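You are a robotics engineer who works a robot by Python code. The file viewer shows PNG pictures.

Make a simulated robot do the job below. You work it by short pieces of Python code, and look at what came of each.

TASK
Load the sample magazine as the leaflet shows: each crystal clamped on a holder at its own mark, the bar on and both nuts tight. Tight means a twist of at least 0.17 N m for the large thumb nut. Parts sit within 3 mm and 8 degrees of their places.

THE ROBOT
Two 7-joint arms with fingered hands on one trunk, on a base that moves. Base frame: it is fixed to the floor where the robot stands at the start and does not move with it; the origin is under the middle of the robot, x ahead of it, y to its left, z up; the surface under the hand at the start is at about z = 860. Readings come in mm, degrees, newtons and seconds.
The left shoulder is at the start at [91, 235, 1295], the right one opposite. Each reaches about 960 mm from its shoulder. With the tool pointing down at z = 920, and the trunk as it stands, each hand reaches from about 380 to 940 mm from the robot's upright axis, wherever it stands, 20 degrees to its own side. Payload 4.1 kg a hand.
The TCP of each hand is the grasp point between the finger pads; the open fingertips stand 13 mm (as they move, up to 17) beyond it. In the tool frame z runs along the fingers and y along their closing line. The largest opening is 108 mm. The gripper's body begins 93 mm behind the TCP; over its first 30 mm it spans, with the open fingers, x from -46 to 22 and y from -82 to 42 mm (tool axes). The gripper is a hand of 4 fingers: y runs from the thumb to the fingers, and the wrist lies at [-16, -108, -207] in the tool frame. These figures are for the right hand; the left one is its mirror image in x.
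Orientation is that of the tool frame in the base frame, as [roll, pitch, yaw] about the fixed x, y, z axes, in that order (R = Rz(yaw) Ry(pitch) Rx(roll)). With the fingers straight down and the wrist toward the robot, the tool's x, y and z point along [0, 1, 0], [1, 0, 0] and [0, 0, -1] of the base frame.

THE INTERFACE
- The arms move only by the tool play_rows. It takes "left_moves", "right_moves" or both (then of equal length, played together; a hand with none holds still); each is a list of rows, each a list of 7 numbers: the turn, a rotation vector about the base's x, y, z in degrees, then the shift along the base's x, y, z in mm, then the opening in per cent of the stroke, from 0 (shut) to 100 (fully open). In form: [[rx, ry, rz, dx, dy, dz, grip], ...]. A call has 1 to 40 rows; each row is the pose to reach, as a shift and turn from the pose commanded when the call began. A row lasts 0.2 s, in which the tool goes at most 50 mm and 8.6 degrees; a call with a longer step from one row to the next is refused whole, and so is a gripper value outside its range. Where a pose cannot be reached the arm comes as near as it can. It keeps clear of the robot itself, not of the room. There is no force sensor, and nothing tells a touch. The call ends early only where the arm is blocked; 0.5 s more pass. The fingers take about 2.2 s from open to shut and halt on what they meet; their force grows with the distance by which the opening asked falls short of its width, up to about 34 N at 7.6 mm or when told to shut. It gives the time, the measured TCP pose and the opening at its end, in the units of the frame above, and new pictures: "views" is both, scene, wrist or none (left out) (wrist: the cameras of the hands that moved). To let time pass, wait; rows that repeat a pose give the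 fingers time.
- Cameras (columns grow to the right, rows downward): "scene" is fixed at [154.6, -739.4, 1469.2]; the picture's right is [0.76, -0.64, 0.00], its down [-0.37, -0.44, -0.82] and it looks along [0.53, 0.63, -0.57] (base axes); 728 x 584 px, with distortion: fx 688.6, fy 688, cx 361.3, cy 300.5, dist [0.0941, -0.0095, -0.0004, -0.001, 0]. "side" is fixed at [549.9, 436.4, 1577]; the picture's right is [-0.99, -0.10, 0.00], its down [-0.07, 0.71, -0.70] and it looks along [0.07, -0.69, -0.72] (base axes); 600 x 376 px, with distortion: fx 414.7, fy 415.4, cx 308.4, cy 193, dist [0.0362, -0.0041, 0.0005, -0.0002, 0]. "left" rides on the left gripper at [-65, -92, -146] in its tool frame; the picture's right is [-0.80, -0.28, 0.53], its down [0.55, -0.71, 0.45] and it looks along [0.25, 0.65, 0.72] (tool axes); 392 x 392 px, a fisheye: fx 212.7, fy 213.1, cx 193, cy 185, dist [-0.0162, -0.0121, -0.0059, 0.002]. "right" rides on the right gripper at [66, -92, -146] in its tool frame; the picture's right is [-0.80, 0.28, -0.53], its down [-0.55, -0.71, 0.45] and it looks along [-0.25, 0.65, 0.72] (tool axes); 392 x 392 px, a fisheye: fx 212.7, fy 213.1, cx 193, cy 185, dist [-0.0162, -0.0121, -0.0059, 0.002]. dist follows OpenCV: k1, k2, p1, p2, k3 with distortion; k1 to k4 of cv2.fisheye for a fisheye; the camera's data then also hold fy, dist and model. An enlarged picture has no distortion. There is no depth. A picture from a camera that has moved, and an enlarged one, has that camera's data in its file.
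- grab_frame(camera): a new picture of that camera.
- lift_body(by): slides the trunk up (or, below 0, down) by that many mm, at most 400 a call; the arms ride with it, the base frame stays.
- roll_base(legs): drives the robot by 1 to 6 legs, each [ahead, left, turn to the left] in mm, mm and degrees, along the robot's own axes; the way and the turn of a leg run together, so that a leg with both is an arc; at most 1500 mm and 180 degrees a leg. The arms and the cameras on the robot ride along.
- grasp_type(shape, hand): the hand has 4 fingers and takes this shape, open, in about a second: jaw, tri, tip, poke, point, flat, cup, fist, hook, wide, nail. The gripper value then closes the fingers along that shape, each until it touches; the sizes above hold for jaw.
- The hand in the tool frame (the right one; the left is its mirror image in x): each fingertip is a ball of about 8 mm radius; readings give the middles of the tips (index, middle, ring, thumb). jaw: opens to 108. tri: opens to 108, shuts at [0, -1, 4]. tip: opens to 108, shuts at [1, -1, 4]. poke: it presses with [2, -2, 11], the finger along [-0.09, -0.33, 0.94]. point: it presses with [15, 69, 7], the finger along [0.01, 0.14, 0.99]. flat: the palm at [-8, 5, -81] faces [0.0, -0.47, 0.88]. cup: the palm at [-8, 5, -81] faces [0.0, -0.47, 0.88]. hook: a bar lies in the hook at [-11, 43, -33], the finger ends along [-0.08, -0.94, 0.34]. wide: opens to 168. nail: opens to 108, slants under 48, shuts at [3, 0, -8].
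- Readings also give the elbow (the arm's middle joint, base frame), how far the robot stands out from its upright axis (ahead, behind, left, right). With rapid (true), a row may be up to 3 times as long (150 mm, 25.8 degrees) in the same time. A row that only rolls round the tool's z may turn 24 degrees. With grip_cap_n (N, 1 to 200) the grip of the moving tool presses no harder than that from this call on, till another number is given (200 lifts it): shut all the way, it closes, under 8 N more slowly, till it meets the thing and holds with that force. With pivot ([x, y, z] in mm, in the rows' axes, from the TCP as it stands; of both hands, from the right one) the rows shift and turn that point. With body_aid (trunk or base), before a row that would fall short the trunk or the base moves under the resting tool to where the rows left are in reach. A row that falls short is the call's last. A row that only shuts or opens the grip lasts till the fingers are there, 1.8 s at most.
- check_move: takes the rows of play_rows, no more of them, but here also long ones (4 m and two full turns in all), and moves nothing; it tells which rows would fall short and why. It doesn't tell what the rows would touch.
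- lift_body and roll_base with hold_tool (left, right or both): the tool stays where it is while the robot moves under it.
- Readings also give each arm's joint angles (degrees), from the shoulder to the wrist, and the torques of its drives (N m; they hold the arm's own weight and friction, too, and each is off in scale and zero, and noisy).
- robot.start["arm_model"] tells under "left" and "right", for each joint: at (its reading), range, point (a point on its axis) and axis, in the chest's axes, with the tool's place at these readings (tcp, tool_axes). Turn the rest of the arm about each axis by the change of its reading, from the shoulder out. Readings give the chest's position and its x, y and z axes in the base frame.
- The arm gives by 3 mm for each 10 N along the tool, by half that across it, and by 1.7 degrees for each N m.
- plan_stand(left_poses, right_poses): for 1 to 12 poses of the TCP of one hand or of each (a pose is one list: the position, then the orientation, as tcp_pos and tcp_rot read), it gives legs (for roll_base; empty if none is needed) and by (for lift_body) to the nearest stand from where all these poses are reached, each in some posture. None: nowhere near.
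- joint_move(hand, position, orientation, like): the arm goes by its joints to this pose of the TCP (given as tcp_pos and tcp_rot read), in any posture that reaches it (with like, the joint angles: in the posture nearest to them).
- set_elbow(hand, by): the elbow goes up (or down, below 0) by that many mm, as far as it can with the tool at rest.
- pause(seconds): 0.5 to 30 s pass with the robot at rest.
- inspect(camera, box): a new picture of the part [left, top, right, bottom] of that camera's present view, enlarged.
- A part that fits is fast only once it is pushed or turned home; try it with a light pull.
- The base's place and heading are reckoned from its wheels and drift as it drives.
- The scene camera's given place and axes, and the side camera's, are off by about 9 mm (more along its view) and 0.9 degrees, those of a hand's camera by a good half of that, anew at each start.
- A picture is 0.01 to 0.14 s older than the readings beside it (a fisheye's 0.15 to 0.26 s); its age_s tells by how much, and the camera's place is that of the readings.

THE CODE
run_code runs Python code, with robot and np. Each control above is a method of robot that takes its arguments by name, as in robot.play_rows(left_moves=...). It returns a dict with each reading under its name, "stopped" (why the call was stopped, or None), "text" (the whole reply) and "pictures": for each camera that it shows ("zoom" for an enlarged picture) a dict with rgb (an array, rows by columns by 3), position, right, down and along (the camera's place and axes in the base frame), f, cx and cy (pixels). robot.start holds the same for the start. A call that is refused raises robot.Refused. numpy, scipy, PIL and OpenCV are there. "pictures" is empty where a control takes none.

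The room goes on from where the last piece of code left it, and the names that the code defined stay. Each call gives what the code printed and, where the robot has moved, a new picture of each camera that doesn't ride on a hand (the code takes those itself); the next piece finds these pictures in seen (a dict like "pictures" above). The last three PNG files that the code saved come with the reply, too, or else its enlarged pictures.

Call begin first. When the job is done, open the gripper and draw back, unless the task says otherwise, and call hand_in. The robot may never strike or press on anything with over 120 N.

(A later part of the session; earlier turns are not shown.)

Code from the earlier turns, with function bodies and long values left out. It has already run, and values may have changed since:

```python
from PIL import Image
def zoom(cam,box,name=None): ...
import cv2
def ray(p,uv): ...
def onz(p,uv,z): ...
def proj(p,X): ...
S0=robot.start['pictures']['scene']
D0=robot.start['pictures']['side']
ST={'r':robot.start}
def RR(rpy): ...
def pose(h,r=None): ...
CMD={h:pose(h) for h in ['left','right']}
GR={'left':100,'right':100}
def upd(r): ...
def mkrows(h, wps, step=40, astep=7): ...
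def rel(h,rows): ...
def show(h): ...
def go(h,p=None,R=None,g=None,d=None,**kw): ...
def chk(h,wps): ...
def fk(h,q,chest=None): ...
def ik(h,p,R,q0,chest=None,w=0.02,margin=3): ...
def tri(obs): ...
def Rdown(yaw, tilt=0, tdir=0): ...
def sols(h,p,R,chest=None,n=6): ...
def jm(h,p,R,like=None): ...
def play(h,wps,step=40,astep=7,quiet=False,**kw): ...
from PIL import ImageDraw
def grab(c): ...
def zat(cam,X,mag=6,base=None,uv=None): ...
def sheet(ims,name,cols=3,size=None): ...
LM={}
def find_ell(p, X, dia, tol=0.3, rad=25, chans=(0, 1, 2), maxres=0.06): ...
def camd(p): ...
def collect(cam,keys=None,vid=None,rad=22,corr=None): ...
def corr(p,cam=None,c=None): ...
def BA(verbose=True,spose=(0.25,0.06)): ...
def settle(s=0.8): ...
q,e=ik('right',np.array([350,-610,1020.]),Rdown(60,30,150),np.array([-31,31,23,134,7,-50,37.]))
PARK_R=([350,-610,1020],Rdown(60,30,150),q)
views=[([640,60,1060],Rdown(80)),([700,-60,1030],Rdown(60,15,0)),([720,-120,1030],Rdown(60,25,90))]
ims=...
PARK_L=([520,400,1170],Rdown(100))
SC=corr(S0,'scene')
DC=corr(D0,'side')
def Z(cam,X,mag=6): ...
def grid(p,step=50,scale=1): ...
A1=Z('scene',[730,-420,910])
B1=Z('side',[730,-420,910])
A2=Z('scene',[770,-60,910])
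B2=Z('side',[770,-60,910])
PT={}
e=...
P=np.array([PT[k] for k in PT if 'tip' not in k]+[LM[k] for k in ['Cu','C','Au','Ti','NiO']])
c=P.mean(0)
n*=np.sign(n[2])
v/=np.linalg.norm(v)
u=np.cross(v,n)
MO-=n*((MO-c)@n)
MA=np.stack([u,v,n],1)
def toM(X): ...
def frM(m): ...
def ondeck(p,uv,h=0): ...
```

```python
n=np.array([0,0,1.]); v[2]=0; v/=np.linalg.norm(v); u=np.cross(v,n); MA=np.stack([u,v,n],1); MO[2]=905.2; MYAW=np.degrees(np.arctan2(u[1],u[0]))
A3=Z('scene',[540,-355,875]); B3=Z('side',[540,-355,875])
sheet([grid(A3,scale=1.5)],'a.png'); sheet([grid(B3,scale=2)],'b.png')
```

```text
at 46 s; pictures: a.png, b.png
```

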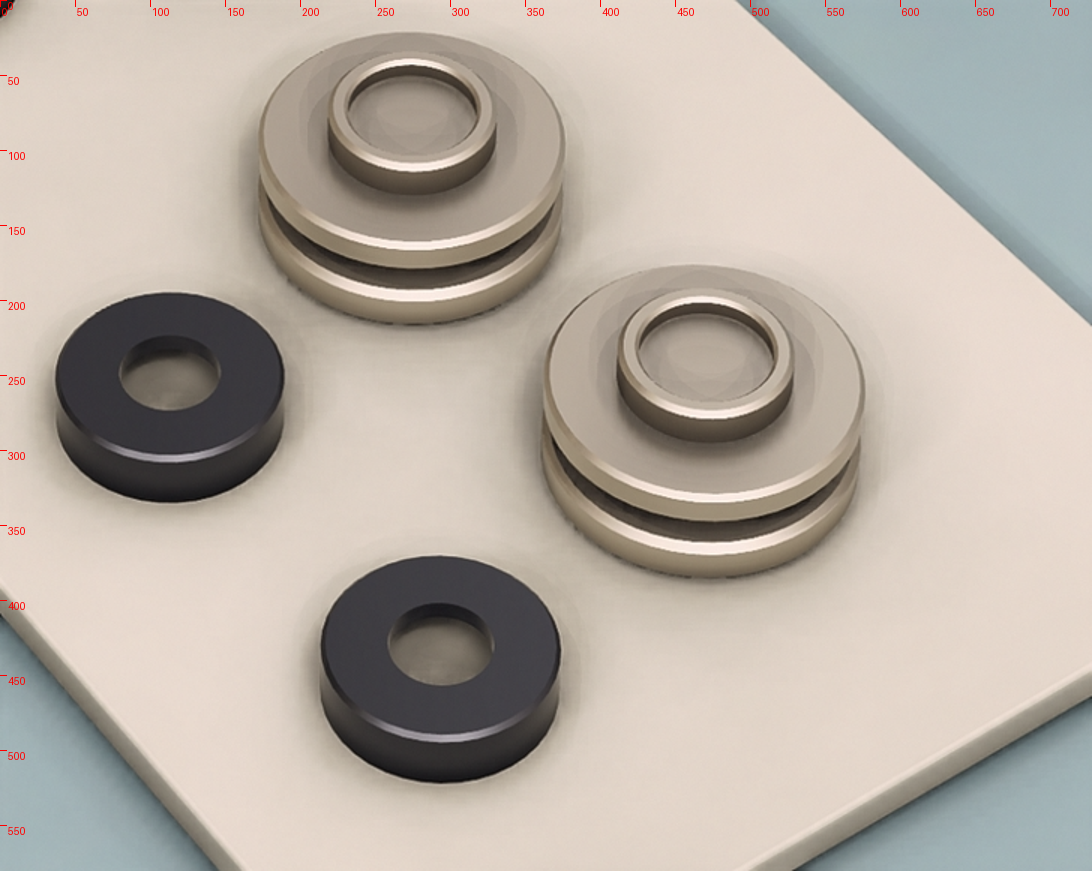

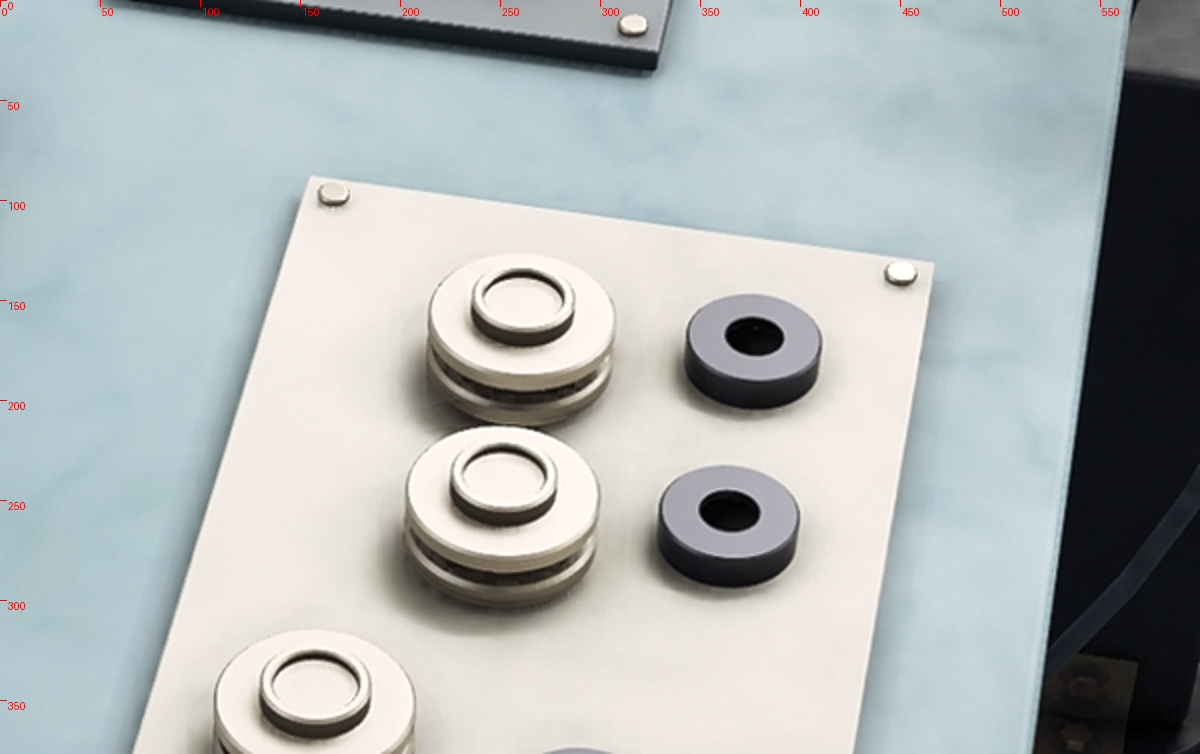

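```python
def rad_at(p,uv,c):
    d=ray(p,uv)[0]; w=c[:2]-p['position'][:2]; dd=d[:2]/np.linalg.norm(d[:2]); return abs(w[0]*dd[1]-w[1]*dd[0])
def cyl_z(p,uv,c,r,far=False):
    d=ray(p,uv)[0]; o=p['position'][:2]-c[:2]; a=d[:2]@d[:2]; b=2*o@d[:2]; cc=o@o-r*r
    t=(-b+(1 if far else -1)*np.sqrt(b*b-4*a*cc))/(2*a); return p['position'][2]+t*d[2]
s=lambda x,y,k=1.5:(x/k-.17,y/k-.17)
H,e=tri([(A3,s(706,351)),(B3,s(523,298,2))]); print('holder top',H,e)
for nm,a,b in [('flange',(544,385),(865,392)),('boss',(617,355),(794,360)),('pocket',(637,350),(775,355))]:
    print(nm,rad_at(A3,s(*a),H)+rad_at(A3,s(*b),H))
for nm,uv,r,far in [('boss side top',(708,419),11,0),('boss base',(710,442),11,0),('fl top',(712,493),19,0),('fl side top',(712,502),20,0),('fl side bot',(712,521),20,0),('low top',(712,542),19,0),('low side top',(712,555),20,0),('bottom',(712,577),20,0),('pocket floor',(704,313),8.3,1),('pocket top',(704,296),9,1)]:
    print(nm,cyl_z(A3,s(*uv),H,r,far))
C,e=tri([(A3,s(441,644)),(B3,s(754,335,2))]); print('cap top',C,e)
for nm,a,b in [('cap',(321,650),(561,652)),('hole',(388,644),(494,646))]: print(nm,rad_at(A3,s(*a),C)+rad_at(A3,s(*b),C))
print('cap bottom',cyl_z(A3,s(443,782),C,14.5),'lip',cyl_z(A3,s(440,617),C,6.3,1),cyl_z(A3,s(440,603),C,6.3,1))
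print('tray',tri([(A3,(0,0)),(B3,(0,0))])[0]*0, onz(B3,[(155,88),(467,131)],866), onz(SC,[(485,458),(384,515)],866))
A4=Z('scene',[585,-515,875]); B4=Z('side',[585,-515,875]); A5=Z('scene',[670,100,875]); B5=Z('side',[660,90,875])
sheet([grid(A4),grid(B4)],'a.png',cols=2); sheet([grid(A5,scale=1.5)],'b.png'); sheet([grid(B5,scale=2)],'c.png')
```

```text
holder top [ 557.06 -365.04  886.58] [0.09, 0.09]
flange 39.72793617224772
boss 21.835948309704634
pocket 17.023081954463066
boss side top 886.3295126608365
boss base 882.2871049965308
fl top 881.9777329795031
fl side top 881.4865547557567
fl side bot 878.1278347970325
low top 873.2814279336832
low side top 872.0710106961002
bottom 868.1197031699412
pocket floor 884.709424706114
pocket top 886.9850386429312
cap top [ 507.56 -371.09  875.39] [0.05, 0.05]
cap 28.784934758841388
hole 12.710946290046877
cap bottom 867.752859943143 lip 872.9583265439666 875.4493080311657
tray [ 0. -0.  0.] [[ 606.54 -425.2   866.  ]
 [ 468.36 -410.15  866.  ]] [[ 607.49 -423.89  866.  ]
 [ 471.77 -406.98  866.  ]]
at 46 s; pictures: a.png, b.png, c.png
```

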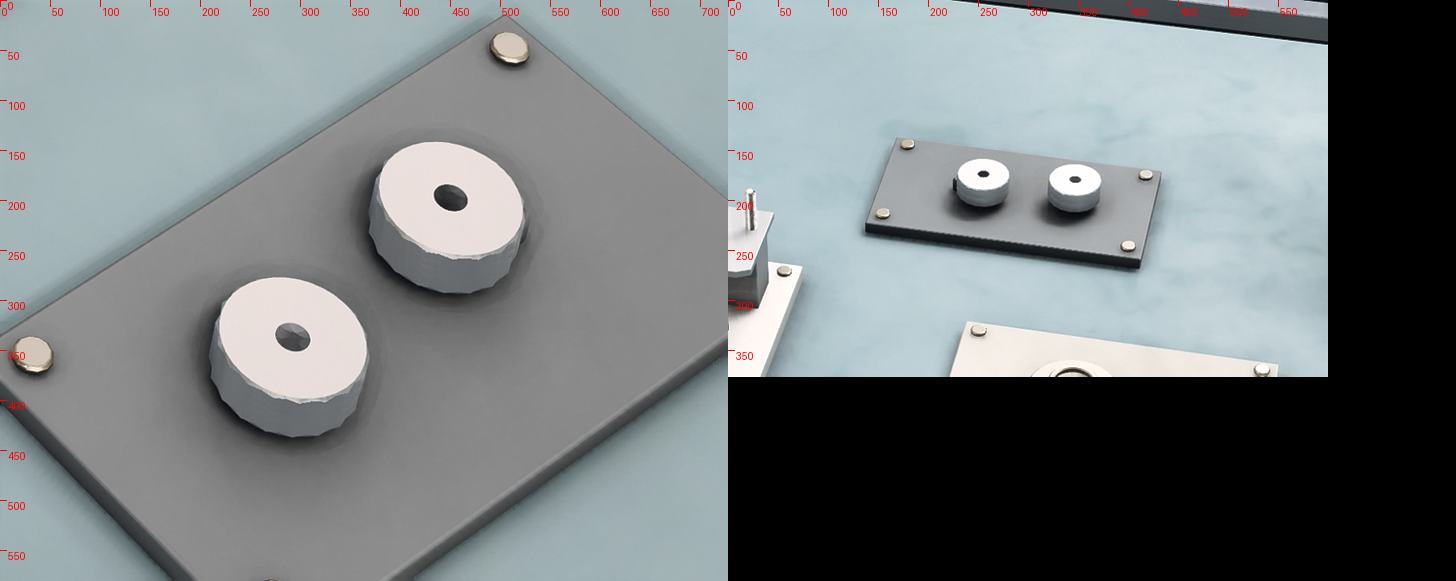

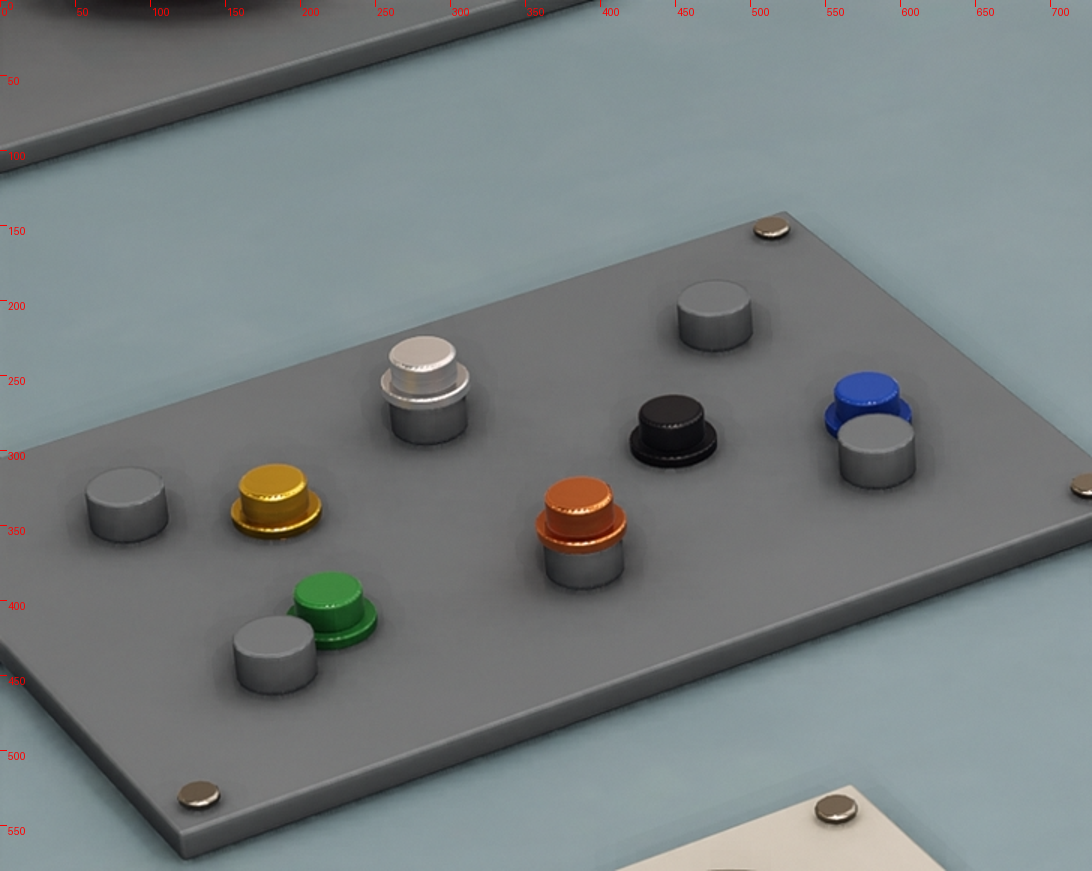

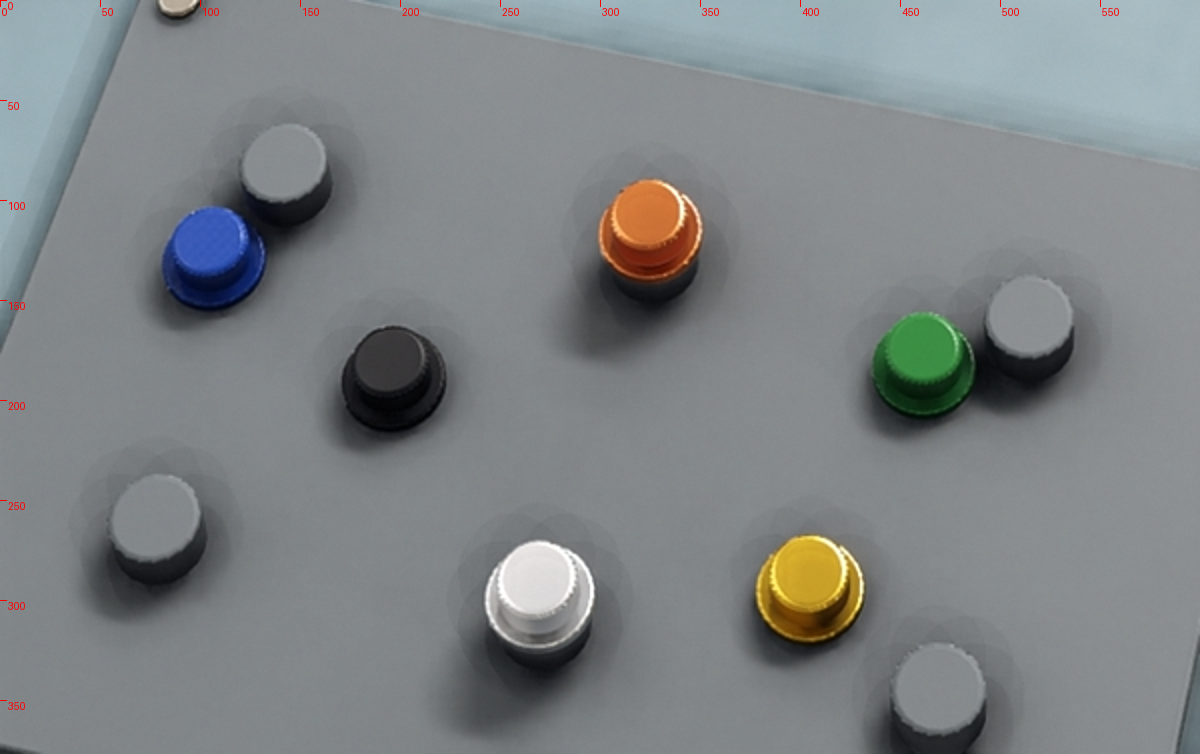

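```python
CR={}
for k,(a,b) in {'Cu':((578,494),(648,213)),'C':((671,410),(390,359)),'Au':((273,481),(808,569)),'Ti':((867,388),(211,239)),'Ag':((422,353),(537,577)),'NiO':((328,590),(923,346)),'pegTi':((876,433),(285,163)),'pegNi':((274,636),(1029,317)),'pegAu':((126,486),(938,688)),'pegC':((714,298),(156,518))}.items():
    CR[k],e=tri([(A5,s(*a)),(B5,s(*b,2))]); print(k,CR[k],e)
C=CR['Au']
for nm,a,b in [('head',(239,483),(308,483)),('flange',(231,510),(322,510))]: print(nm,rad_at(A5,s(*a),C)+rad_at(A5,s(*b),C))
print('bottom',cyl_z(A5,s(277,538),C,8),'fl top',cyl_z(A5,s(277,529),C,7.7), 'head base',cyl_z(A5,s(275,522),C,6))
C=CR['pegAu']; print('peg',rad_at(A5,s(86,490),C)+rad_at(A5,s(167,490),C),cyl_z(A5,s(129,542),C,7))
C=LM['nutA']; print('nut',rad_at(A4,(215,322),C)+rad_at(A4,(367,358),C),cyl_z(A4,(272,433),C,13), 'tray', tri([(A4,(34,354)),(B4,(400,246))]), tri([(A4,(510,47)),(B4,(155,213))]))
# all holders and caps
ims=[]
HO=[];CA=[]
for uv in [(284,303),(313,321),(333,351),(368,371),(382,410),(415,436)]: HO.append(onz(SC,uv,886.6)[0])
for uv in [(248,320),(286,346),(295,373),(327,390),(355,439),(386,469)]: CA.append(onz(SC,uv,875.4)[0])
print(np.array(HO),np.array(CA))
```

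```text
Cu [655.84  66.83 883.52] [0.12, 0.12]
C [691.98  91.   875.75] [0.07, 0.07]
Au [624.07 117.07 875.75] [0.22, 0.22]
Ti [723.64  74.23 875.6 ] [0.05, 0.05]
Ag [662.3  126.1  883.56] [0.14, 0.14]
NiO [611.81  80.   875.52] [0.16, 0.16]
pegTi [715.12  60.18 875.67] [0.14, 0.14]
pegNi [596.51  73.44 875.56] [0.04, 0.04]
pegAu [603.05 132.7  875.78] [0.0, 0.0]
pegC [721.65 119.58 875.63] [0.14, 0.14]
head 12.040489335114444
flange 15.925454325096439
bottom 868.6287508095634 fl top 870.3118533647943 head base 870.7574582901374
peg 14.03241472184277 868.3636731579694
nut 24.545080493143757 872.4821569020188 tray (array([ 537.43, -484.05,  868.41]), [0.15, 0.15]) (array([ 652.09, -496.65,  868.77]), [0.14, 0.14])
[[ 595.67  -59.99  886.6 ]
 [ 600.81 -120.55  886.6 ]
 [ 581.08 -188.65  886.6 ]
 [ 589.5  -247.53  886.6 ]
 [ 556.74 -309.63  886.6 ]
 [ 557.17 -363.67  886.6 ]] [[ 542.65  -47.41  875.4 ]
 [ 548.9  -128.93  875.4 ]
 [ 525.91 -180.49  875.4 ]
 [ 536.88 -231.55  875.4 ]
 [ 510.66 -315.51  875.4 ]
 [ 507.93 -370.2   875.4 ]]
at 46 s; pictures: none, as the robot has not moved
```

```python
go('left',[600,100,1100],Rdown(80))
go('left',[600,-100,1000],Rdown(84))
def shape(h,s_):
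    r=upd(robot.grasp_type(shape=s_,hand=h)); GR[h]=100; return r
def grip(h,g,n=1,**kw):
    r=play(h,[(CMD[h][0],CMD[h][1],g)]*n,quiet=True,**kw); return r
def tips(h):
    p,R=pose(h); return p+R.apply(np.array(ST['r'][h+'_fingertips'],float))
ims=[]
for sh in ['nail','tip','tri']:
    r=shape('left',sh)
    for g in [100,45,35,27,20,11,0]:
        r=grip('left',g); r=settle(0.5)
        print(sh,g,r['left_opening'],r['left_fingertips'])
        if g in(35,11):
            ims.append(Z('scene',pose('left')[0]+[0,0,15])['rgb'])
    grip('left',100)
sheet(ims,'a.png',cols=2)
```

```text
left t 48.9 pos [ 596.8   99.2 1099.1] rot [179.8, 0.1, 80.1] open 108.0 err [-3.2 -0.8 -0.9] [-0.13 -0.18  0.1 ]
left t 50.7 pos [ 600.1 -100.3 1000.1] rot [179.6, 0.0, 84.2] open 108.0 err [ 0.1 -0.3  0.1] [-0.04 -0.4   0.2 ]
nail 100 100.5 [[0.0, 60.2, 3.1], [10.4, -4.2, -51.5], [28.2, -7.6, -59.9], [6.5, -61.1, 1.8]]
nail 45 48.0 [[0.0, 31.7, -8.3], [10.4, -4.2, -51.5], [26.1, -7.4, -59.8], [2.1, -32.4, -8.9]]
nail 35 38.2 [[-1.1, 26.7, -7.8], [10.4, -4.2, -51.5], [26.6, -7.9, -59.4], [0.9, -27.1, -8.7]]
nail 27 29.5 [[0.0, 22.0, -7.4], [9.1, -3.7, -50.5], [26.6, -7.9, -59.4], [-0.3, -23.2, -8.4]]
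nail 20 20.8 [[-2.3, 17.9, -8.0], [9.4, -3.7, -51.0], [27.0, -8.2, -60.3], [-0.1, -20.0, -9.0]]
nail 11 11.7 [[-2.7, 13.6, -8.5], [9.4, -3.7, -51.0], [27.0, -8.2, -60.3], [-1.3, -13.9, -8.5]]
nail 0 0.0 [[-3.5, 4.4, -8.3], [9.1, -4.9, -59.3], [27.9, -7.6, -68.4], [-3.0, -4.5, -10.4]]
tip 100 104.0 [[-0.5, 60.0, 4.6], [8.9, -3.5, -51.2], [27.1, -7.4, -59.9], [7.1, -61.3, 2.3]]
tip 45 47.0 [[-0.1, 31.3, 4.0], [8.4, -5.2, -51.1], [27.2, -7.9, -59.5], [3.0, -33.5, 3.0]]
tip 35 38.2 [[-1.0, 26.4, 4.1], [8.8, -4.3, -50.5], [27.3, -8.0, -59.5], [1.9, -26.7, 3.3]]
tip 27 29.1 [[0.0, 21.7, 3.5], [9.4, -5.5, -51.3], [27.3, -8.0, -59.5], [1.4, -23.2, 3.2]]
tip 20 20.3 [[0.7, 18.3, 5.6], [8.3, -4.9, -50.7], [27.3, -8.0, -59.5], [0.9, -18.9, 2.8]]
tip 11 12.6 [[-1.2, 13.0, 3.5], [8.5, -4.2, -50.3], [27.3, -8.0, -59.5], [-0.7, -14.1, 3.1]]
tip 0 0.0 [[-1.8, 5.6, 4.3], [8.6, -3.2, -57.9], [26.9, -7.6, -66.1], [-2.6, -2.9, 1.4]]
tri 100 104.7 [[-9.3, 61.1, 3.9], [8.1, 60.6, 4.1], [27.6, -7.7, -59.6], [7.6, -61.6, 0.3]]
tri 45 48.0 [[-8.5, 31.8, 3.8], [10.0, 32.3, 4.1], [27.6, -7.7, -59.6], [2.2, -32.0, 3.0]]
tri 35 36.4 [[-8.7, 26.8, 4.3], [8.7, 26.3, 4.0], [27.1, -8.0, -59.4], [2.0, -26.9, 2.9]]
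tri 27 27.8 [[-9.6, 22.6, 4.5], [9.9, 22.1, 3.9], [27.5, -7.4, -59.9], [0.9, -23.2, 2.7]]
tri 20 22.1 [[-9.6, 18.3, 3.9], [9.7, 18.0, 3.8], [27.5, -7.4, -59.9], [1.0, -19.0, 3.2]]
tri 11 11.8 [[-9.3, 13.8, 3.8], [10.0, 13.9, 4.1], [26.7, -8.3, -60.1], [0.1, -13.7, 2.5]]
tri 0 0.0 [[-13.0, 6.8, 3.9], [10.9, -13.5, -5.8], [26.6, -7.8, -67.8], [-4.2, 13.6, -4.0]]
at 92 s; pictures: scene, side, a.png
```

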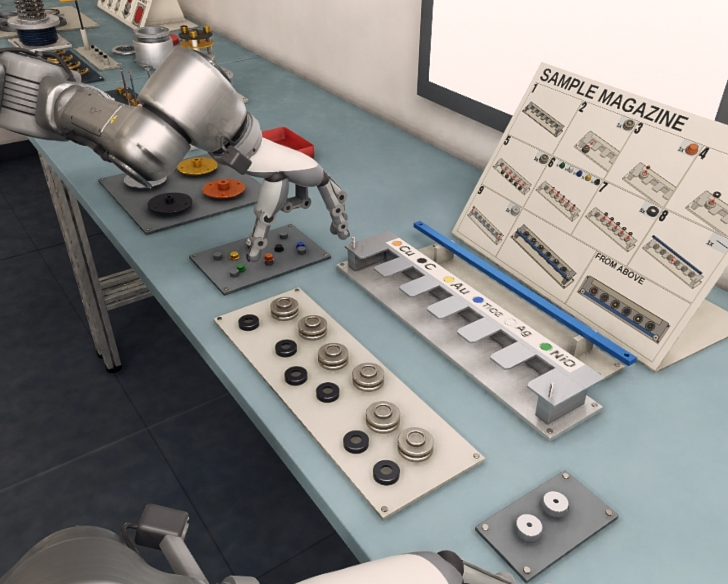

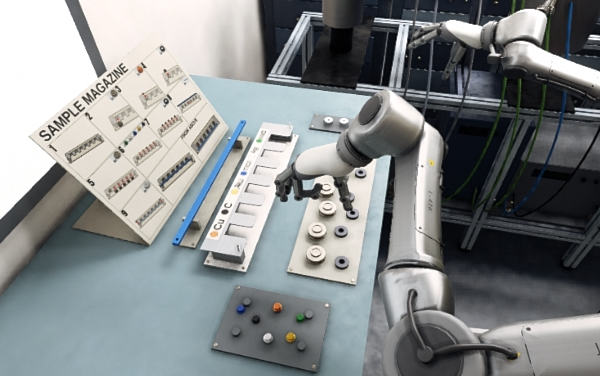

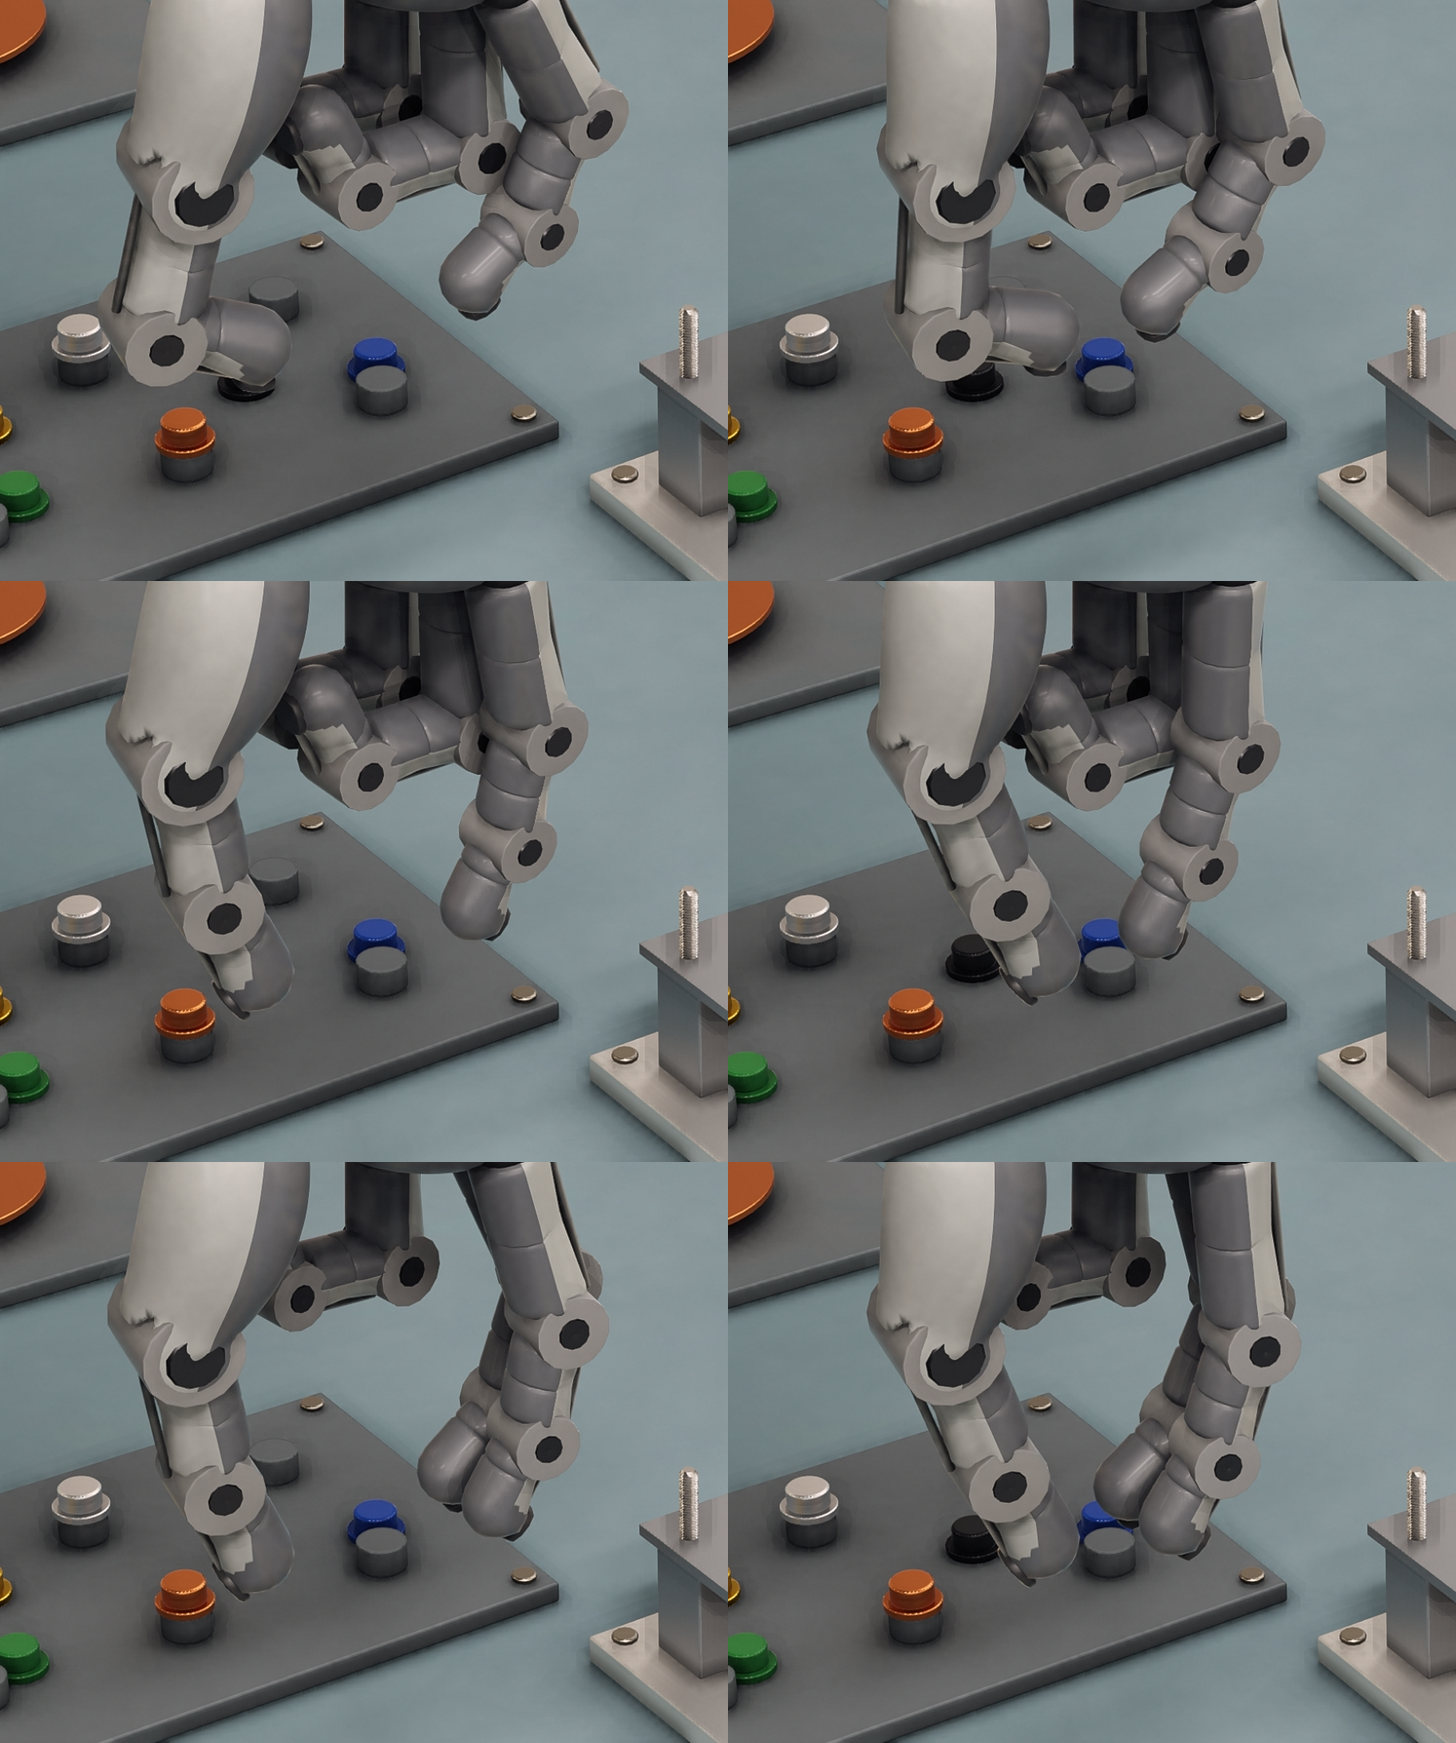

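```python
print(chk('left',[([600,-100,1000],Rdown(55,31,55))]).split('\n')[0])
go('left',[600,-100,1000],Rdown(55,31,55))
def ortho(p,O,ex,ey,half=(45,30),k=8):
    # resample picture onto plane through O spanned by ex (right), ey (down)
    xs=np.arange(-half[0],half[0],1/k); ys=np.arange(-half[1],half[1],1/k)
    X=O+xs[None,:,None]*ex+ys[:,None,None]*ey
    c=X-p['position']; zc=c@p['along']
    mx=(c@p['right']/zc*p['f']+p['cx']).astype(np.float32); my=(c@p['down']/zc*p['f']+p['cy']).astype(np.float32)
    im=Image.fromarray(cv2.remap(p['rgb'],mx,my,cv2.INTER_CUBIC))
    return im
def gridmm(im,half,k,step=5):
    d=ImageDraw.Draw(im,'RGBA')
    for x in range(-(half[0]//step)*step,half[0]+1,step):
        d.line([(x+half[0])*k,0,(x+half[0])*k,im.height],fill=(255,0,0,140 if x==0 else 50)); d.text(((x+half[0])*k+1,0),str(x),fill='red')
    for y in range(-(half[1]//step)*step,half[1]+1,step):
        d.line([0,(y+half[1])*k,im.width,(y+half[1])*k],fill=(255,0,0,140 if y==0 else 50)); d.text((0,(y+half[1])*k),str(y),fill='red')
    return im
ims=[]
for sh,gs in [('nail',[35,27,15]),('tip',[37,27,11])]:
    r=shape('left',sh)
    for g in gs:
        r=grip('left',g); r=settle(0.5); P,R=pose('left'); M=R.as_matrix()
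        print(sh,g,r['left_opening'],r['left_fingertips'][0],r['left_fingertips'][3])
        im=gridmm(ortho(Z('scene',P),P,M[:,1],M[:,2],(45,25)),(45,25),8); d=ImageDraw.Draw(im)
        for i in(0,3):
            t=r['left_fingertips'][i]; d.ellipse([(t[1]+45-8)*8,(t[2]+25-8)*8,(t[1]+45+8)*8,(t[2]+25+8)*8],outline='yellow')
        ims.append(im)
sheet([ims[i] for i in (0,3,1,4,2,5)],'a.png',cols=2)
```

```text
every row is in reach
left t 93.8 pos [598.7 -99.5 999.8] rot [179.9, 31.2, 55.0] open 104.6 err [-1.3  0.5 -0.2] [-0.21  0.04  0.05]
nail 35 38.6 [-0.9, 27.5, -8.7] [1.5, -27.1, -9.4]
nail 27 27.6 [-2.8, 22.6, -7.0] [-0.1, -22.8, -8.6]
nail 15 16.6 [-2.0, 15.4, -8.7] [-1.1, -17.0, -9.4]
tip 37 40.3 [0.3, 27.9, 4.6] [2.8, -29.2, 2.9]
tip 27 28.9 [-0.9, 21.9, 3.7] [0.9, -23.4, 2.5]
tip 11 12.2 [-1.5, 12.8, 3.5] [-0.1, -14.1, 3.1]
at 107 s; pictures: scene, side, a.png
```

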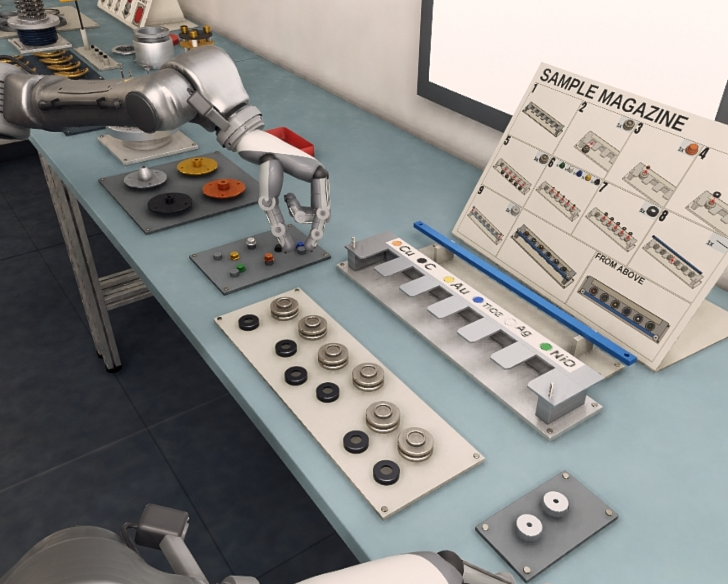

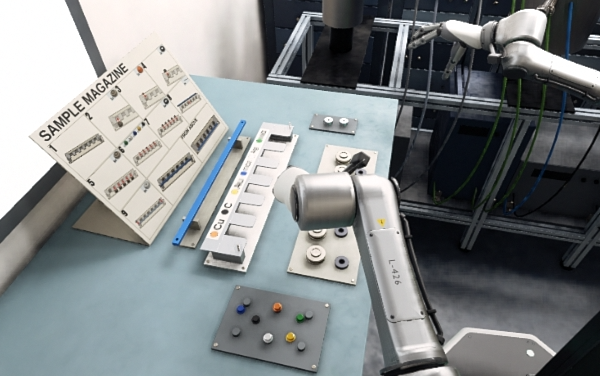

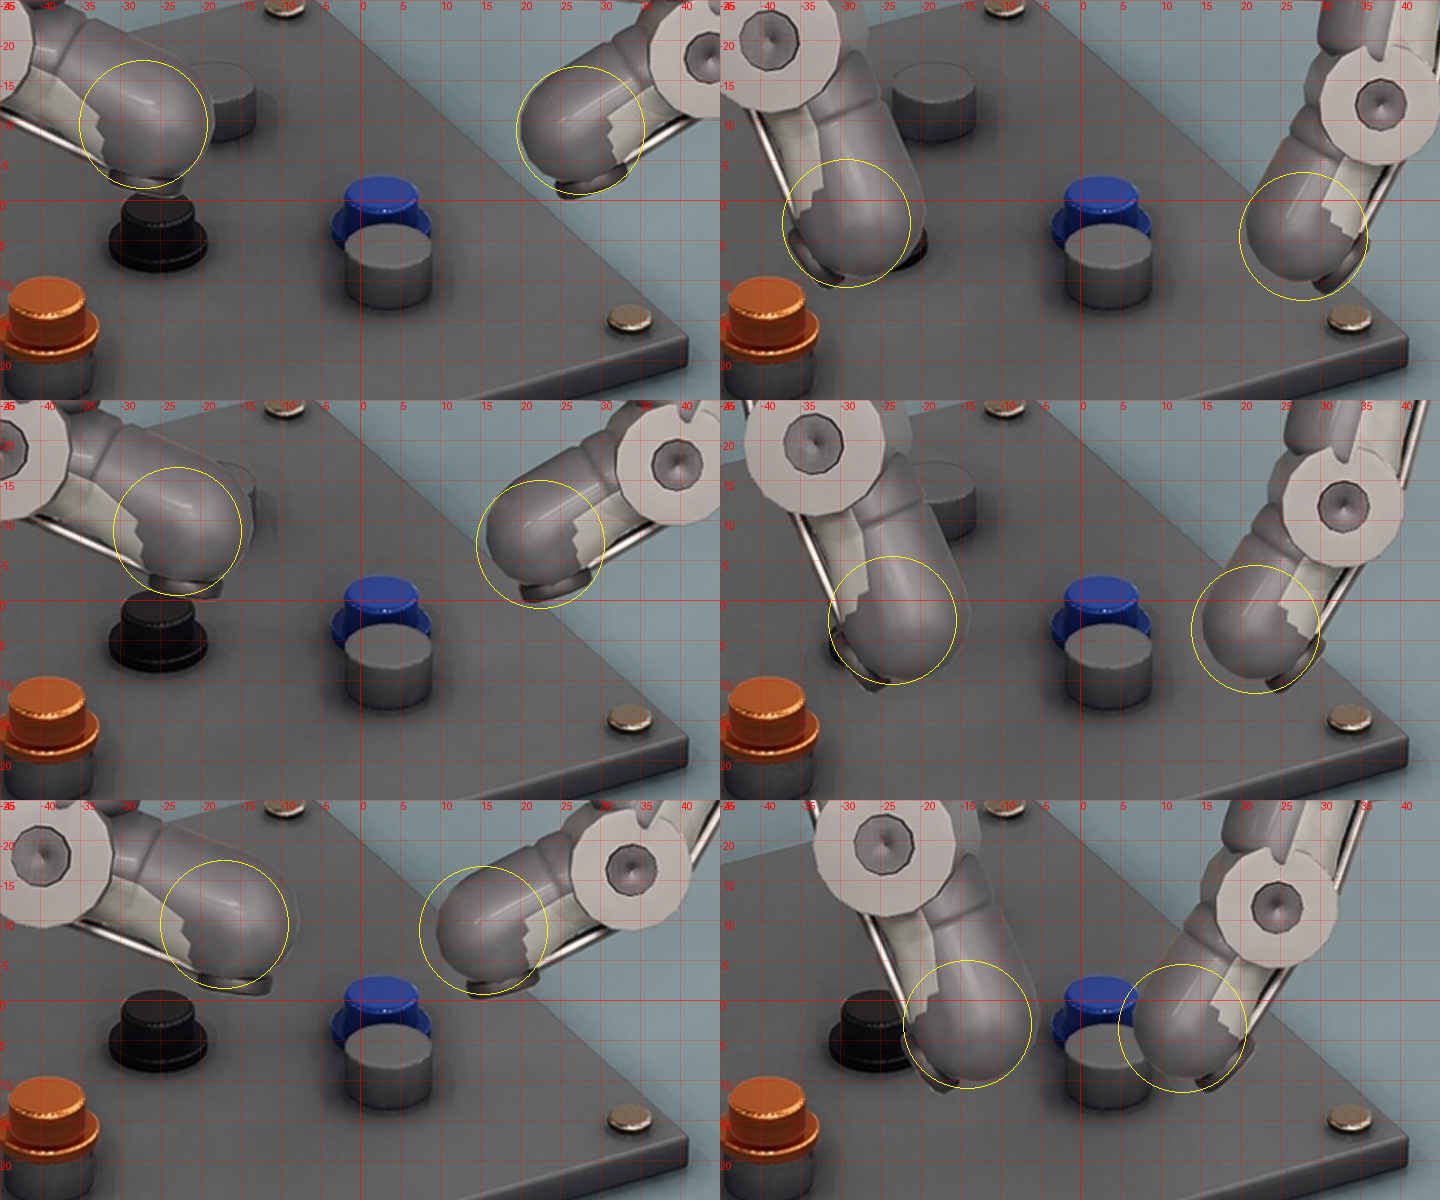

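```python
from scipy.ndimage import map_coordinates
from scipy.optimize import minimize
go('left',[560,100,1080],Rdown(84),g=50); go('left',*PARK_L)
def pproj(p,X):
    c=X-p['position']; zc=c@p['along']
    return np.stack([c@p['right']/zc*p['f']+p['cx'],c@p['down']/zc*p['f']+p['cy']],-1)
def grads(p,sig=1.0):
    key=('g',sig)
    if key not in p:
        im=np.sqrt(p['rgb'].astype(np.float32)+8)*16
        im=cv2.GaussianBlur(im,(0,0),sig)
        p[key]=(cv2.Sobel(im,cv2.CV_32F,1,0)/8*sig,cv2.Sobel(im,cv2.CV_32F,0,1)/8*sig)
    return p[key]
def circ_pts(p,C,model,ax=(0,0),N=72):
    # model rows: r,h,part ('a' all,'n' near,'f' far),weight
    a=np.array([ax[0],ax[1],1.]); a/=np.linalg.norm(a)
    w=p['position']-C; w=w-a*(w@a); w/=np.linalg.norm(w); t=np.cross(a,w)
    Xs=[];Ts=[];Ws=[]
    for r,h,part,wt in model:
        if part=='a': th=np.linspace(-np.pi,np.pi,N,endpoint=False)
        elif part=='n': th=np.linspace(-1.35,1.35,N//2)
        elif part=='f': th=np.pi+np.linspace(-1.45,1.45,N//2)
        elif part=='ff': th=np.pi+np.linspace(-0.9,0.9,N//3)
        e=np.cos(th)[:,None]*w+np.sin(th)[:,None]*t; T=-np.sin(th)[:,None]*w+np.cos(th)[:,None]*t
        Xs.append(a*h+r*e); Ts.append(T); Ws.append(np.full(len(th),wt))
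    return np.concatenate(Xs),np.concatenate(Ts),np.concatenate(Ws)
def occl(p,X,caps):
    vis=np.ones(len(X),bool)
    for a,b,r in caps:
        for t in np.linspace(0,1,6):
            c=a+(b-a)*t; d=X-p['position']; L=np.linalg.norm(d,axis=1); d=d/L[:,None]; w=c-p['position']; s_=d@w
            vis&=~((np.linalg.norm(w-d*s_[:,None],axis=1)<r)&(s_<L+r*.5))
    return vis
def fingercaps(h):
    P,R=pose(h); T=np.array(ST['r'][h+'_fingertips'],float); out=[]
    out.append((P+R.apply(T[3]),P+R.apply(T[3]+[0,-12,-26]),9.5)); out.append((P+R.apply(T[3]+[0,-12,-26]),P+R.apply(T[3]+[0,-18,-60]),11))
    out.append((P+R.apply(T[0]),P+R.apply(T[0]+[0,14,-26]),8.5))
    if T[1][2]>-20: out.append((P+R.apply(T[1]),P+R.apply(T[1]+[0,14,-26]),8.5))
    return out
def score(p,Cs,pts,sig):
    X,T,W=pts; gx,gy=grads(p,sig)
    Cs=np.atleast_2d(Cs)
    U=pproj(p,Cs[:,None,:]+X[None]); t=pproj(p,Cs[0]+X+T*.1)-pproj(p,Cs[0]+X); t/=np.linalg.norm(t,axis=1,keepdims=True)
    mx=U[...,0].astype(np.float32); my=U[...,1].astype(np.float32)
    def samp(g): 
        return np.stack([map_coordinates(g[:,:,c],[my,mx],order=1) for c in range(3)],-1)
    a=samp(gx); b=samp(gy)
    gn=np.sqrt(((-t[:,1,None]*a+t[:,0,None]*b)**2).mean(-1)); gt=np.sqrt(((t[:,0,None]*a+t[:,1,None]*b)**2).mean(-1))
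    return (np.log1p(np.maximum(gn-gt,0)/3)*W).sum(1)/W.sum()
def fit(ps,C0,model,rad=3,zrad=0,caps=(),ax=(0,0),tilt=False):
    C0=np.array(C0,float)
    def mk(C,ax):
        out=[]
        for p in ps:
            X,T,W=circ_pts(p,C,model,ax); vis=occl(p,C+X,caps) if len(caps) else np.ones(len(X),bool)
            out.append((X,T,W*vis+1e-9))
        return out
    pts=mk(C0,ax)
    g=np.arange(-rad,rad+.01,.4); gz=np.arange(-zrad,zrad+.01,.4) if zrad else [0]
    G=np.stack(np.meshgrid(g,g,gz,indexing='ij'),-1).reshape(-1,3)+C0
    sc=sum(score(p,G,q,1.6) for p,q in zip(ps,pts)); C=G[np.argmax(sc)]
    pts=mk(C,ax); nd=3 if zrad else 2
    def f(x):
        c=C.copy(); c[:nd]+=x[:nd]
        if tilt: qq=[circ_pts(p,c,model,np.array(ax)+x[nd:]/15)[:2]+(q[2],) for p,q in zip(ps,pts)]
        else: qq=pts
        return -sum(score(p,c,q,1.0)[0] for p,q in zip(ps,qq))
    m=nd+2*tilt
    r=minimize(f,np.zeros(m),method='Nelder-Mead',options=dict(initial_simplex=np.r_[np.zeros((1,m)),np.eye(m)*.25],xatol=.01,fatol=1e-4))
    c=C.copy(); c[:nd]+=r.x[:nd]
    if tilt: return c,-r.fun/len(ps),np.array(ax)+r.x[nd:]/15
    return c,-r.fun/len(ps)
def over(p,items,C=None,half=32,size=480,txt=None):
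    C=items[0][0] if C is None else np.array(C,float)
    u=pproj(p,C); hp=half*p['f']/((C-p['position'])@p['along']); k=size/(2*hp)
    M=np.array([[k,0,size/2-k*u[0]],[0,k,size/2-k*u[1]]])
    im=cv2.warpAffine(p['rgb'],M,(size,size),flags=cv2.INTER_CUBIC)
    for j,it in enumerate(items):
        X,T,W=circ_pts(p,it[0],it[1],it[2] if len(it)>2 else (0,0),N=36)
        for q in (pproj(p,it[0]+X)-u)*k+size/2: cv2.circle(im,(int(round(q[0]*8)),int(round(q[1]*8))),9,[(255,0,0),(0,200,0),(0,80,255)][j%3],-1,cv2.LINE_AA,3)
    if txt: cv2.putText(im,txt,(3,14),0,.45,(255,0,255),1)
    return im
MH=[(8.5,-2.2,'ff',1),(8.5,-0.5,'ff',.5),(11,-0.6,'a',1),(11,-4.6,'n',1),(20,-5.5,'a',1),(20,-8.6,'n',1),(20,-14.6,'n',.5)]
MC=[(6.35,0,'a',1),(14.4,-0.6,'f',1),(13.9,0,'n',.5),(14.4,-7.3,'n',1)]
ims=[]
for i in range(6):
    ps=[Z('scene',HO[i]),Z('side',HO[i])]
    c,sc=fit(ps,HO[i],MH,rad=2.4,zrad=.8); HO[i]=c; print('H',c,sc)
    if i in(0,5): ims+=[over(p,[(c,MH)],half=26) for p in ps]
    ps=[Z('scene',CA[i]),Z('side',CA[i])]
    c,sc=fit(ps,CA[i],MC,rad=2.4,zrad=.8); CA[i]=c; print('C',c,sc)
    if i==0: ims+=[over(p,[(c,MC)],half=20) for p in ps]
sheet(ims,'a.png',cols=3)
```

```text
left t 109.4 pos [ 559.3  102.6 1079.8] rot [179.6, 0.1, 83.7] open 51.9 err [-0.7  2.6 -0.2] [-0.14 -0.39 -0.3 ]
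left t 111.5 pos [ 516.5  400.9 1174.4] rot [179.7, 0.2, 99.8] open 51.9 err [-3.5  0.9  4.4] [-0.15 -0.33 -0.2 ]
H [596.91 -58.39 887.3 ] 1.432239379418446
C [543.01 -48.26 875.52] 1.7544952866364534
H [ 600.37 -119.98  887.27] 1.436714810743684
C [ 549.08 -128.23  875.4 ] 1.7835950860853975
H [ 583.13 -186.16  887.29] 1.4335793766649885
C [ 526.4  -181.45  875.39] 1.8318239112399262
H [ 591.1  -246.44  887.2 ] 1.4191379970531341
C [ 537.74 -231.71  875.37] 1.8447604453342015
H [ 557.95 -310.08  887.11] 1.5214717288686503
C [ 511.42 -316.23  875.19] 1.8503006472004704
H [ 556.99 -365.25  887.03] 1.4652433466492583
C [ 507.49 -371.03  875.18] 1.855634835914194
at 111 s; pictures: scene, side, a.png
```

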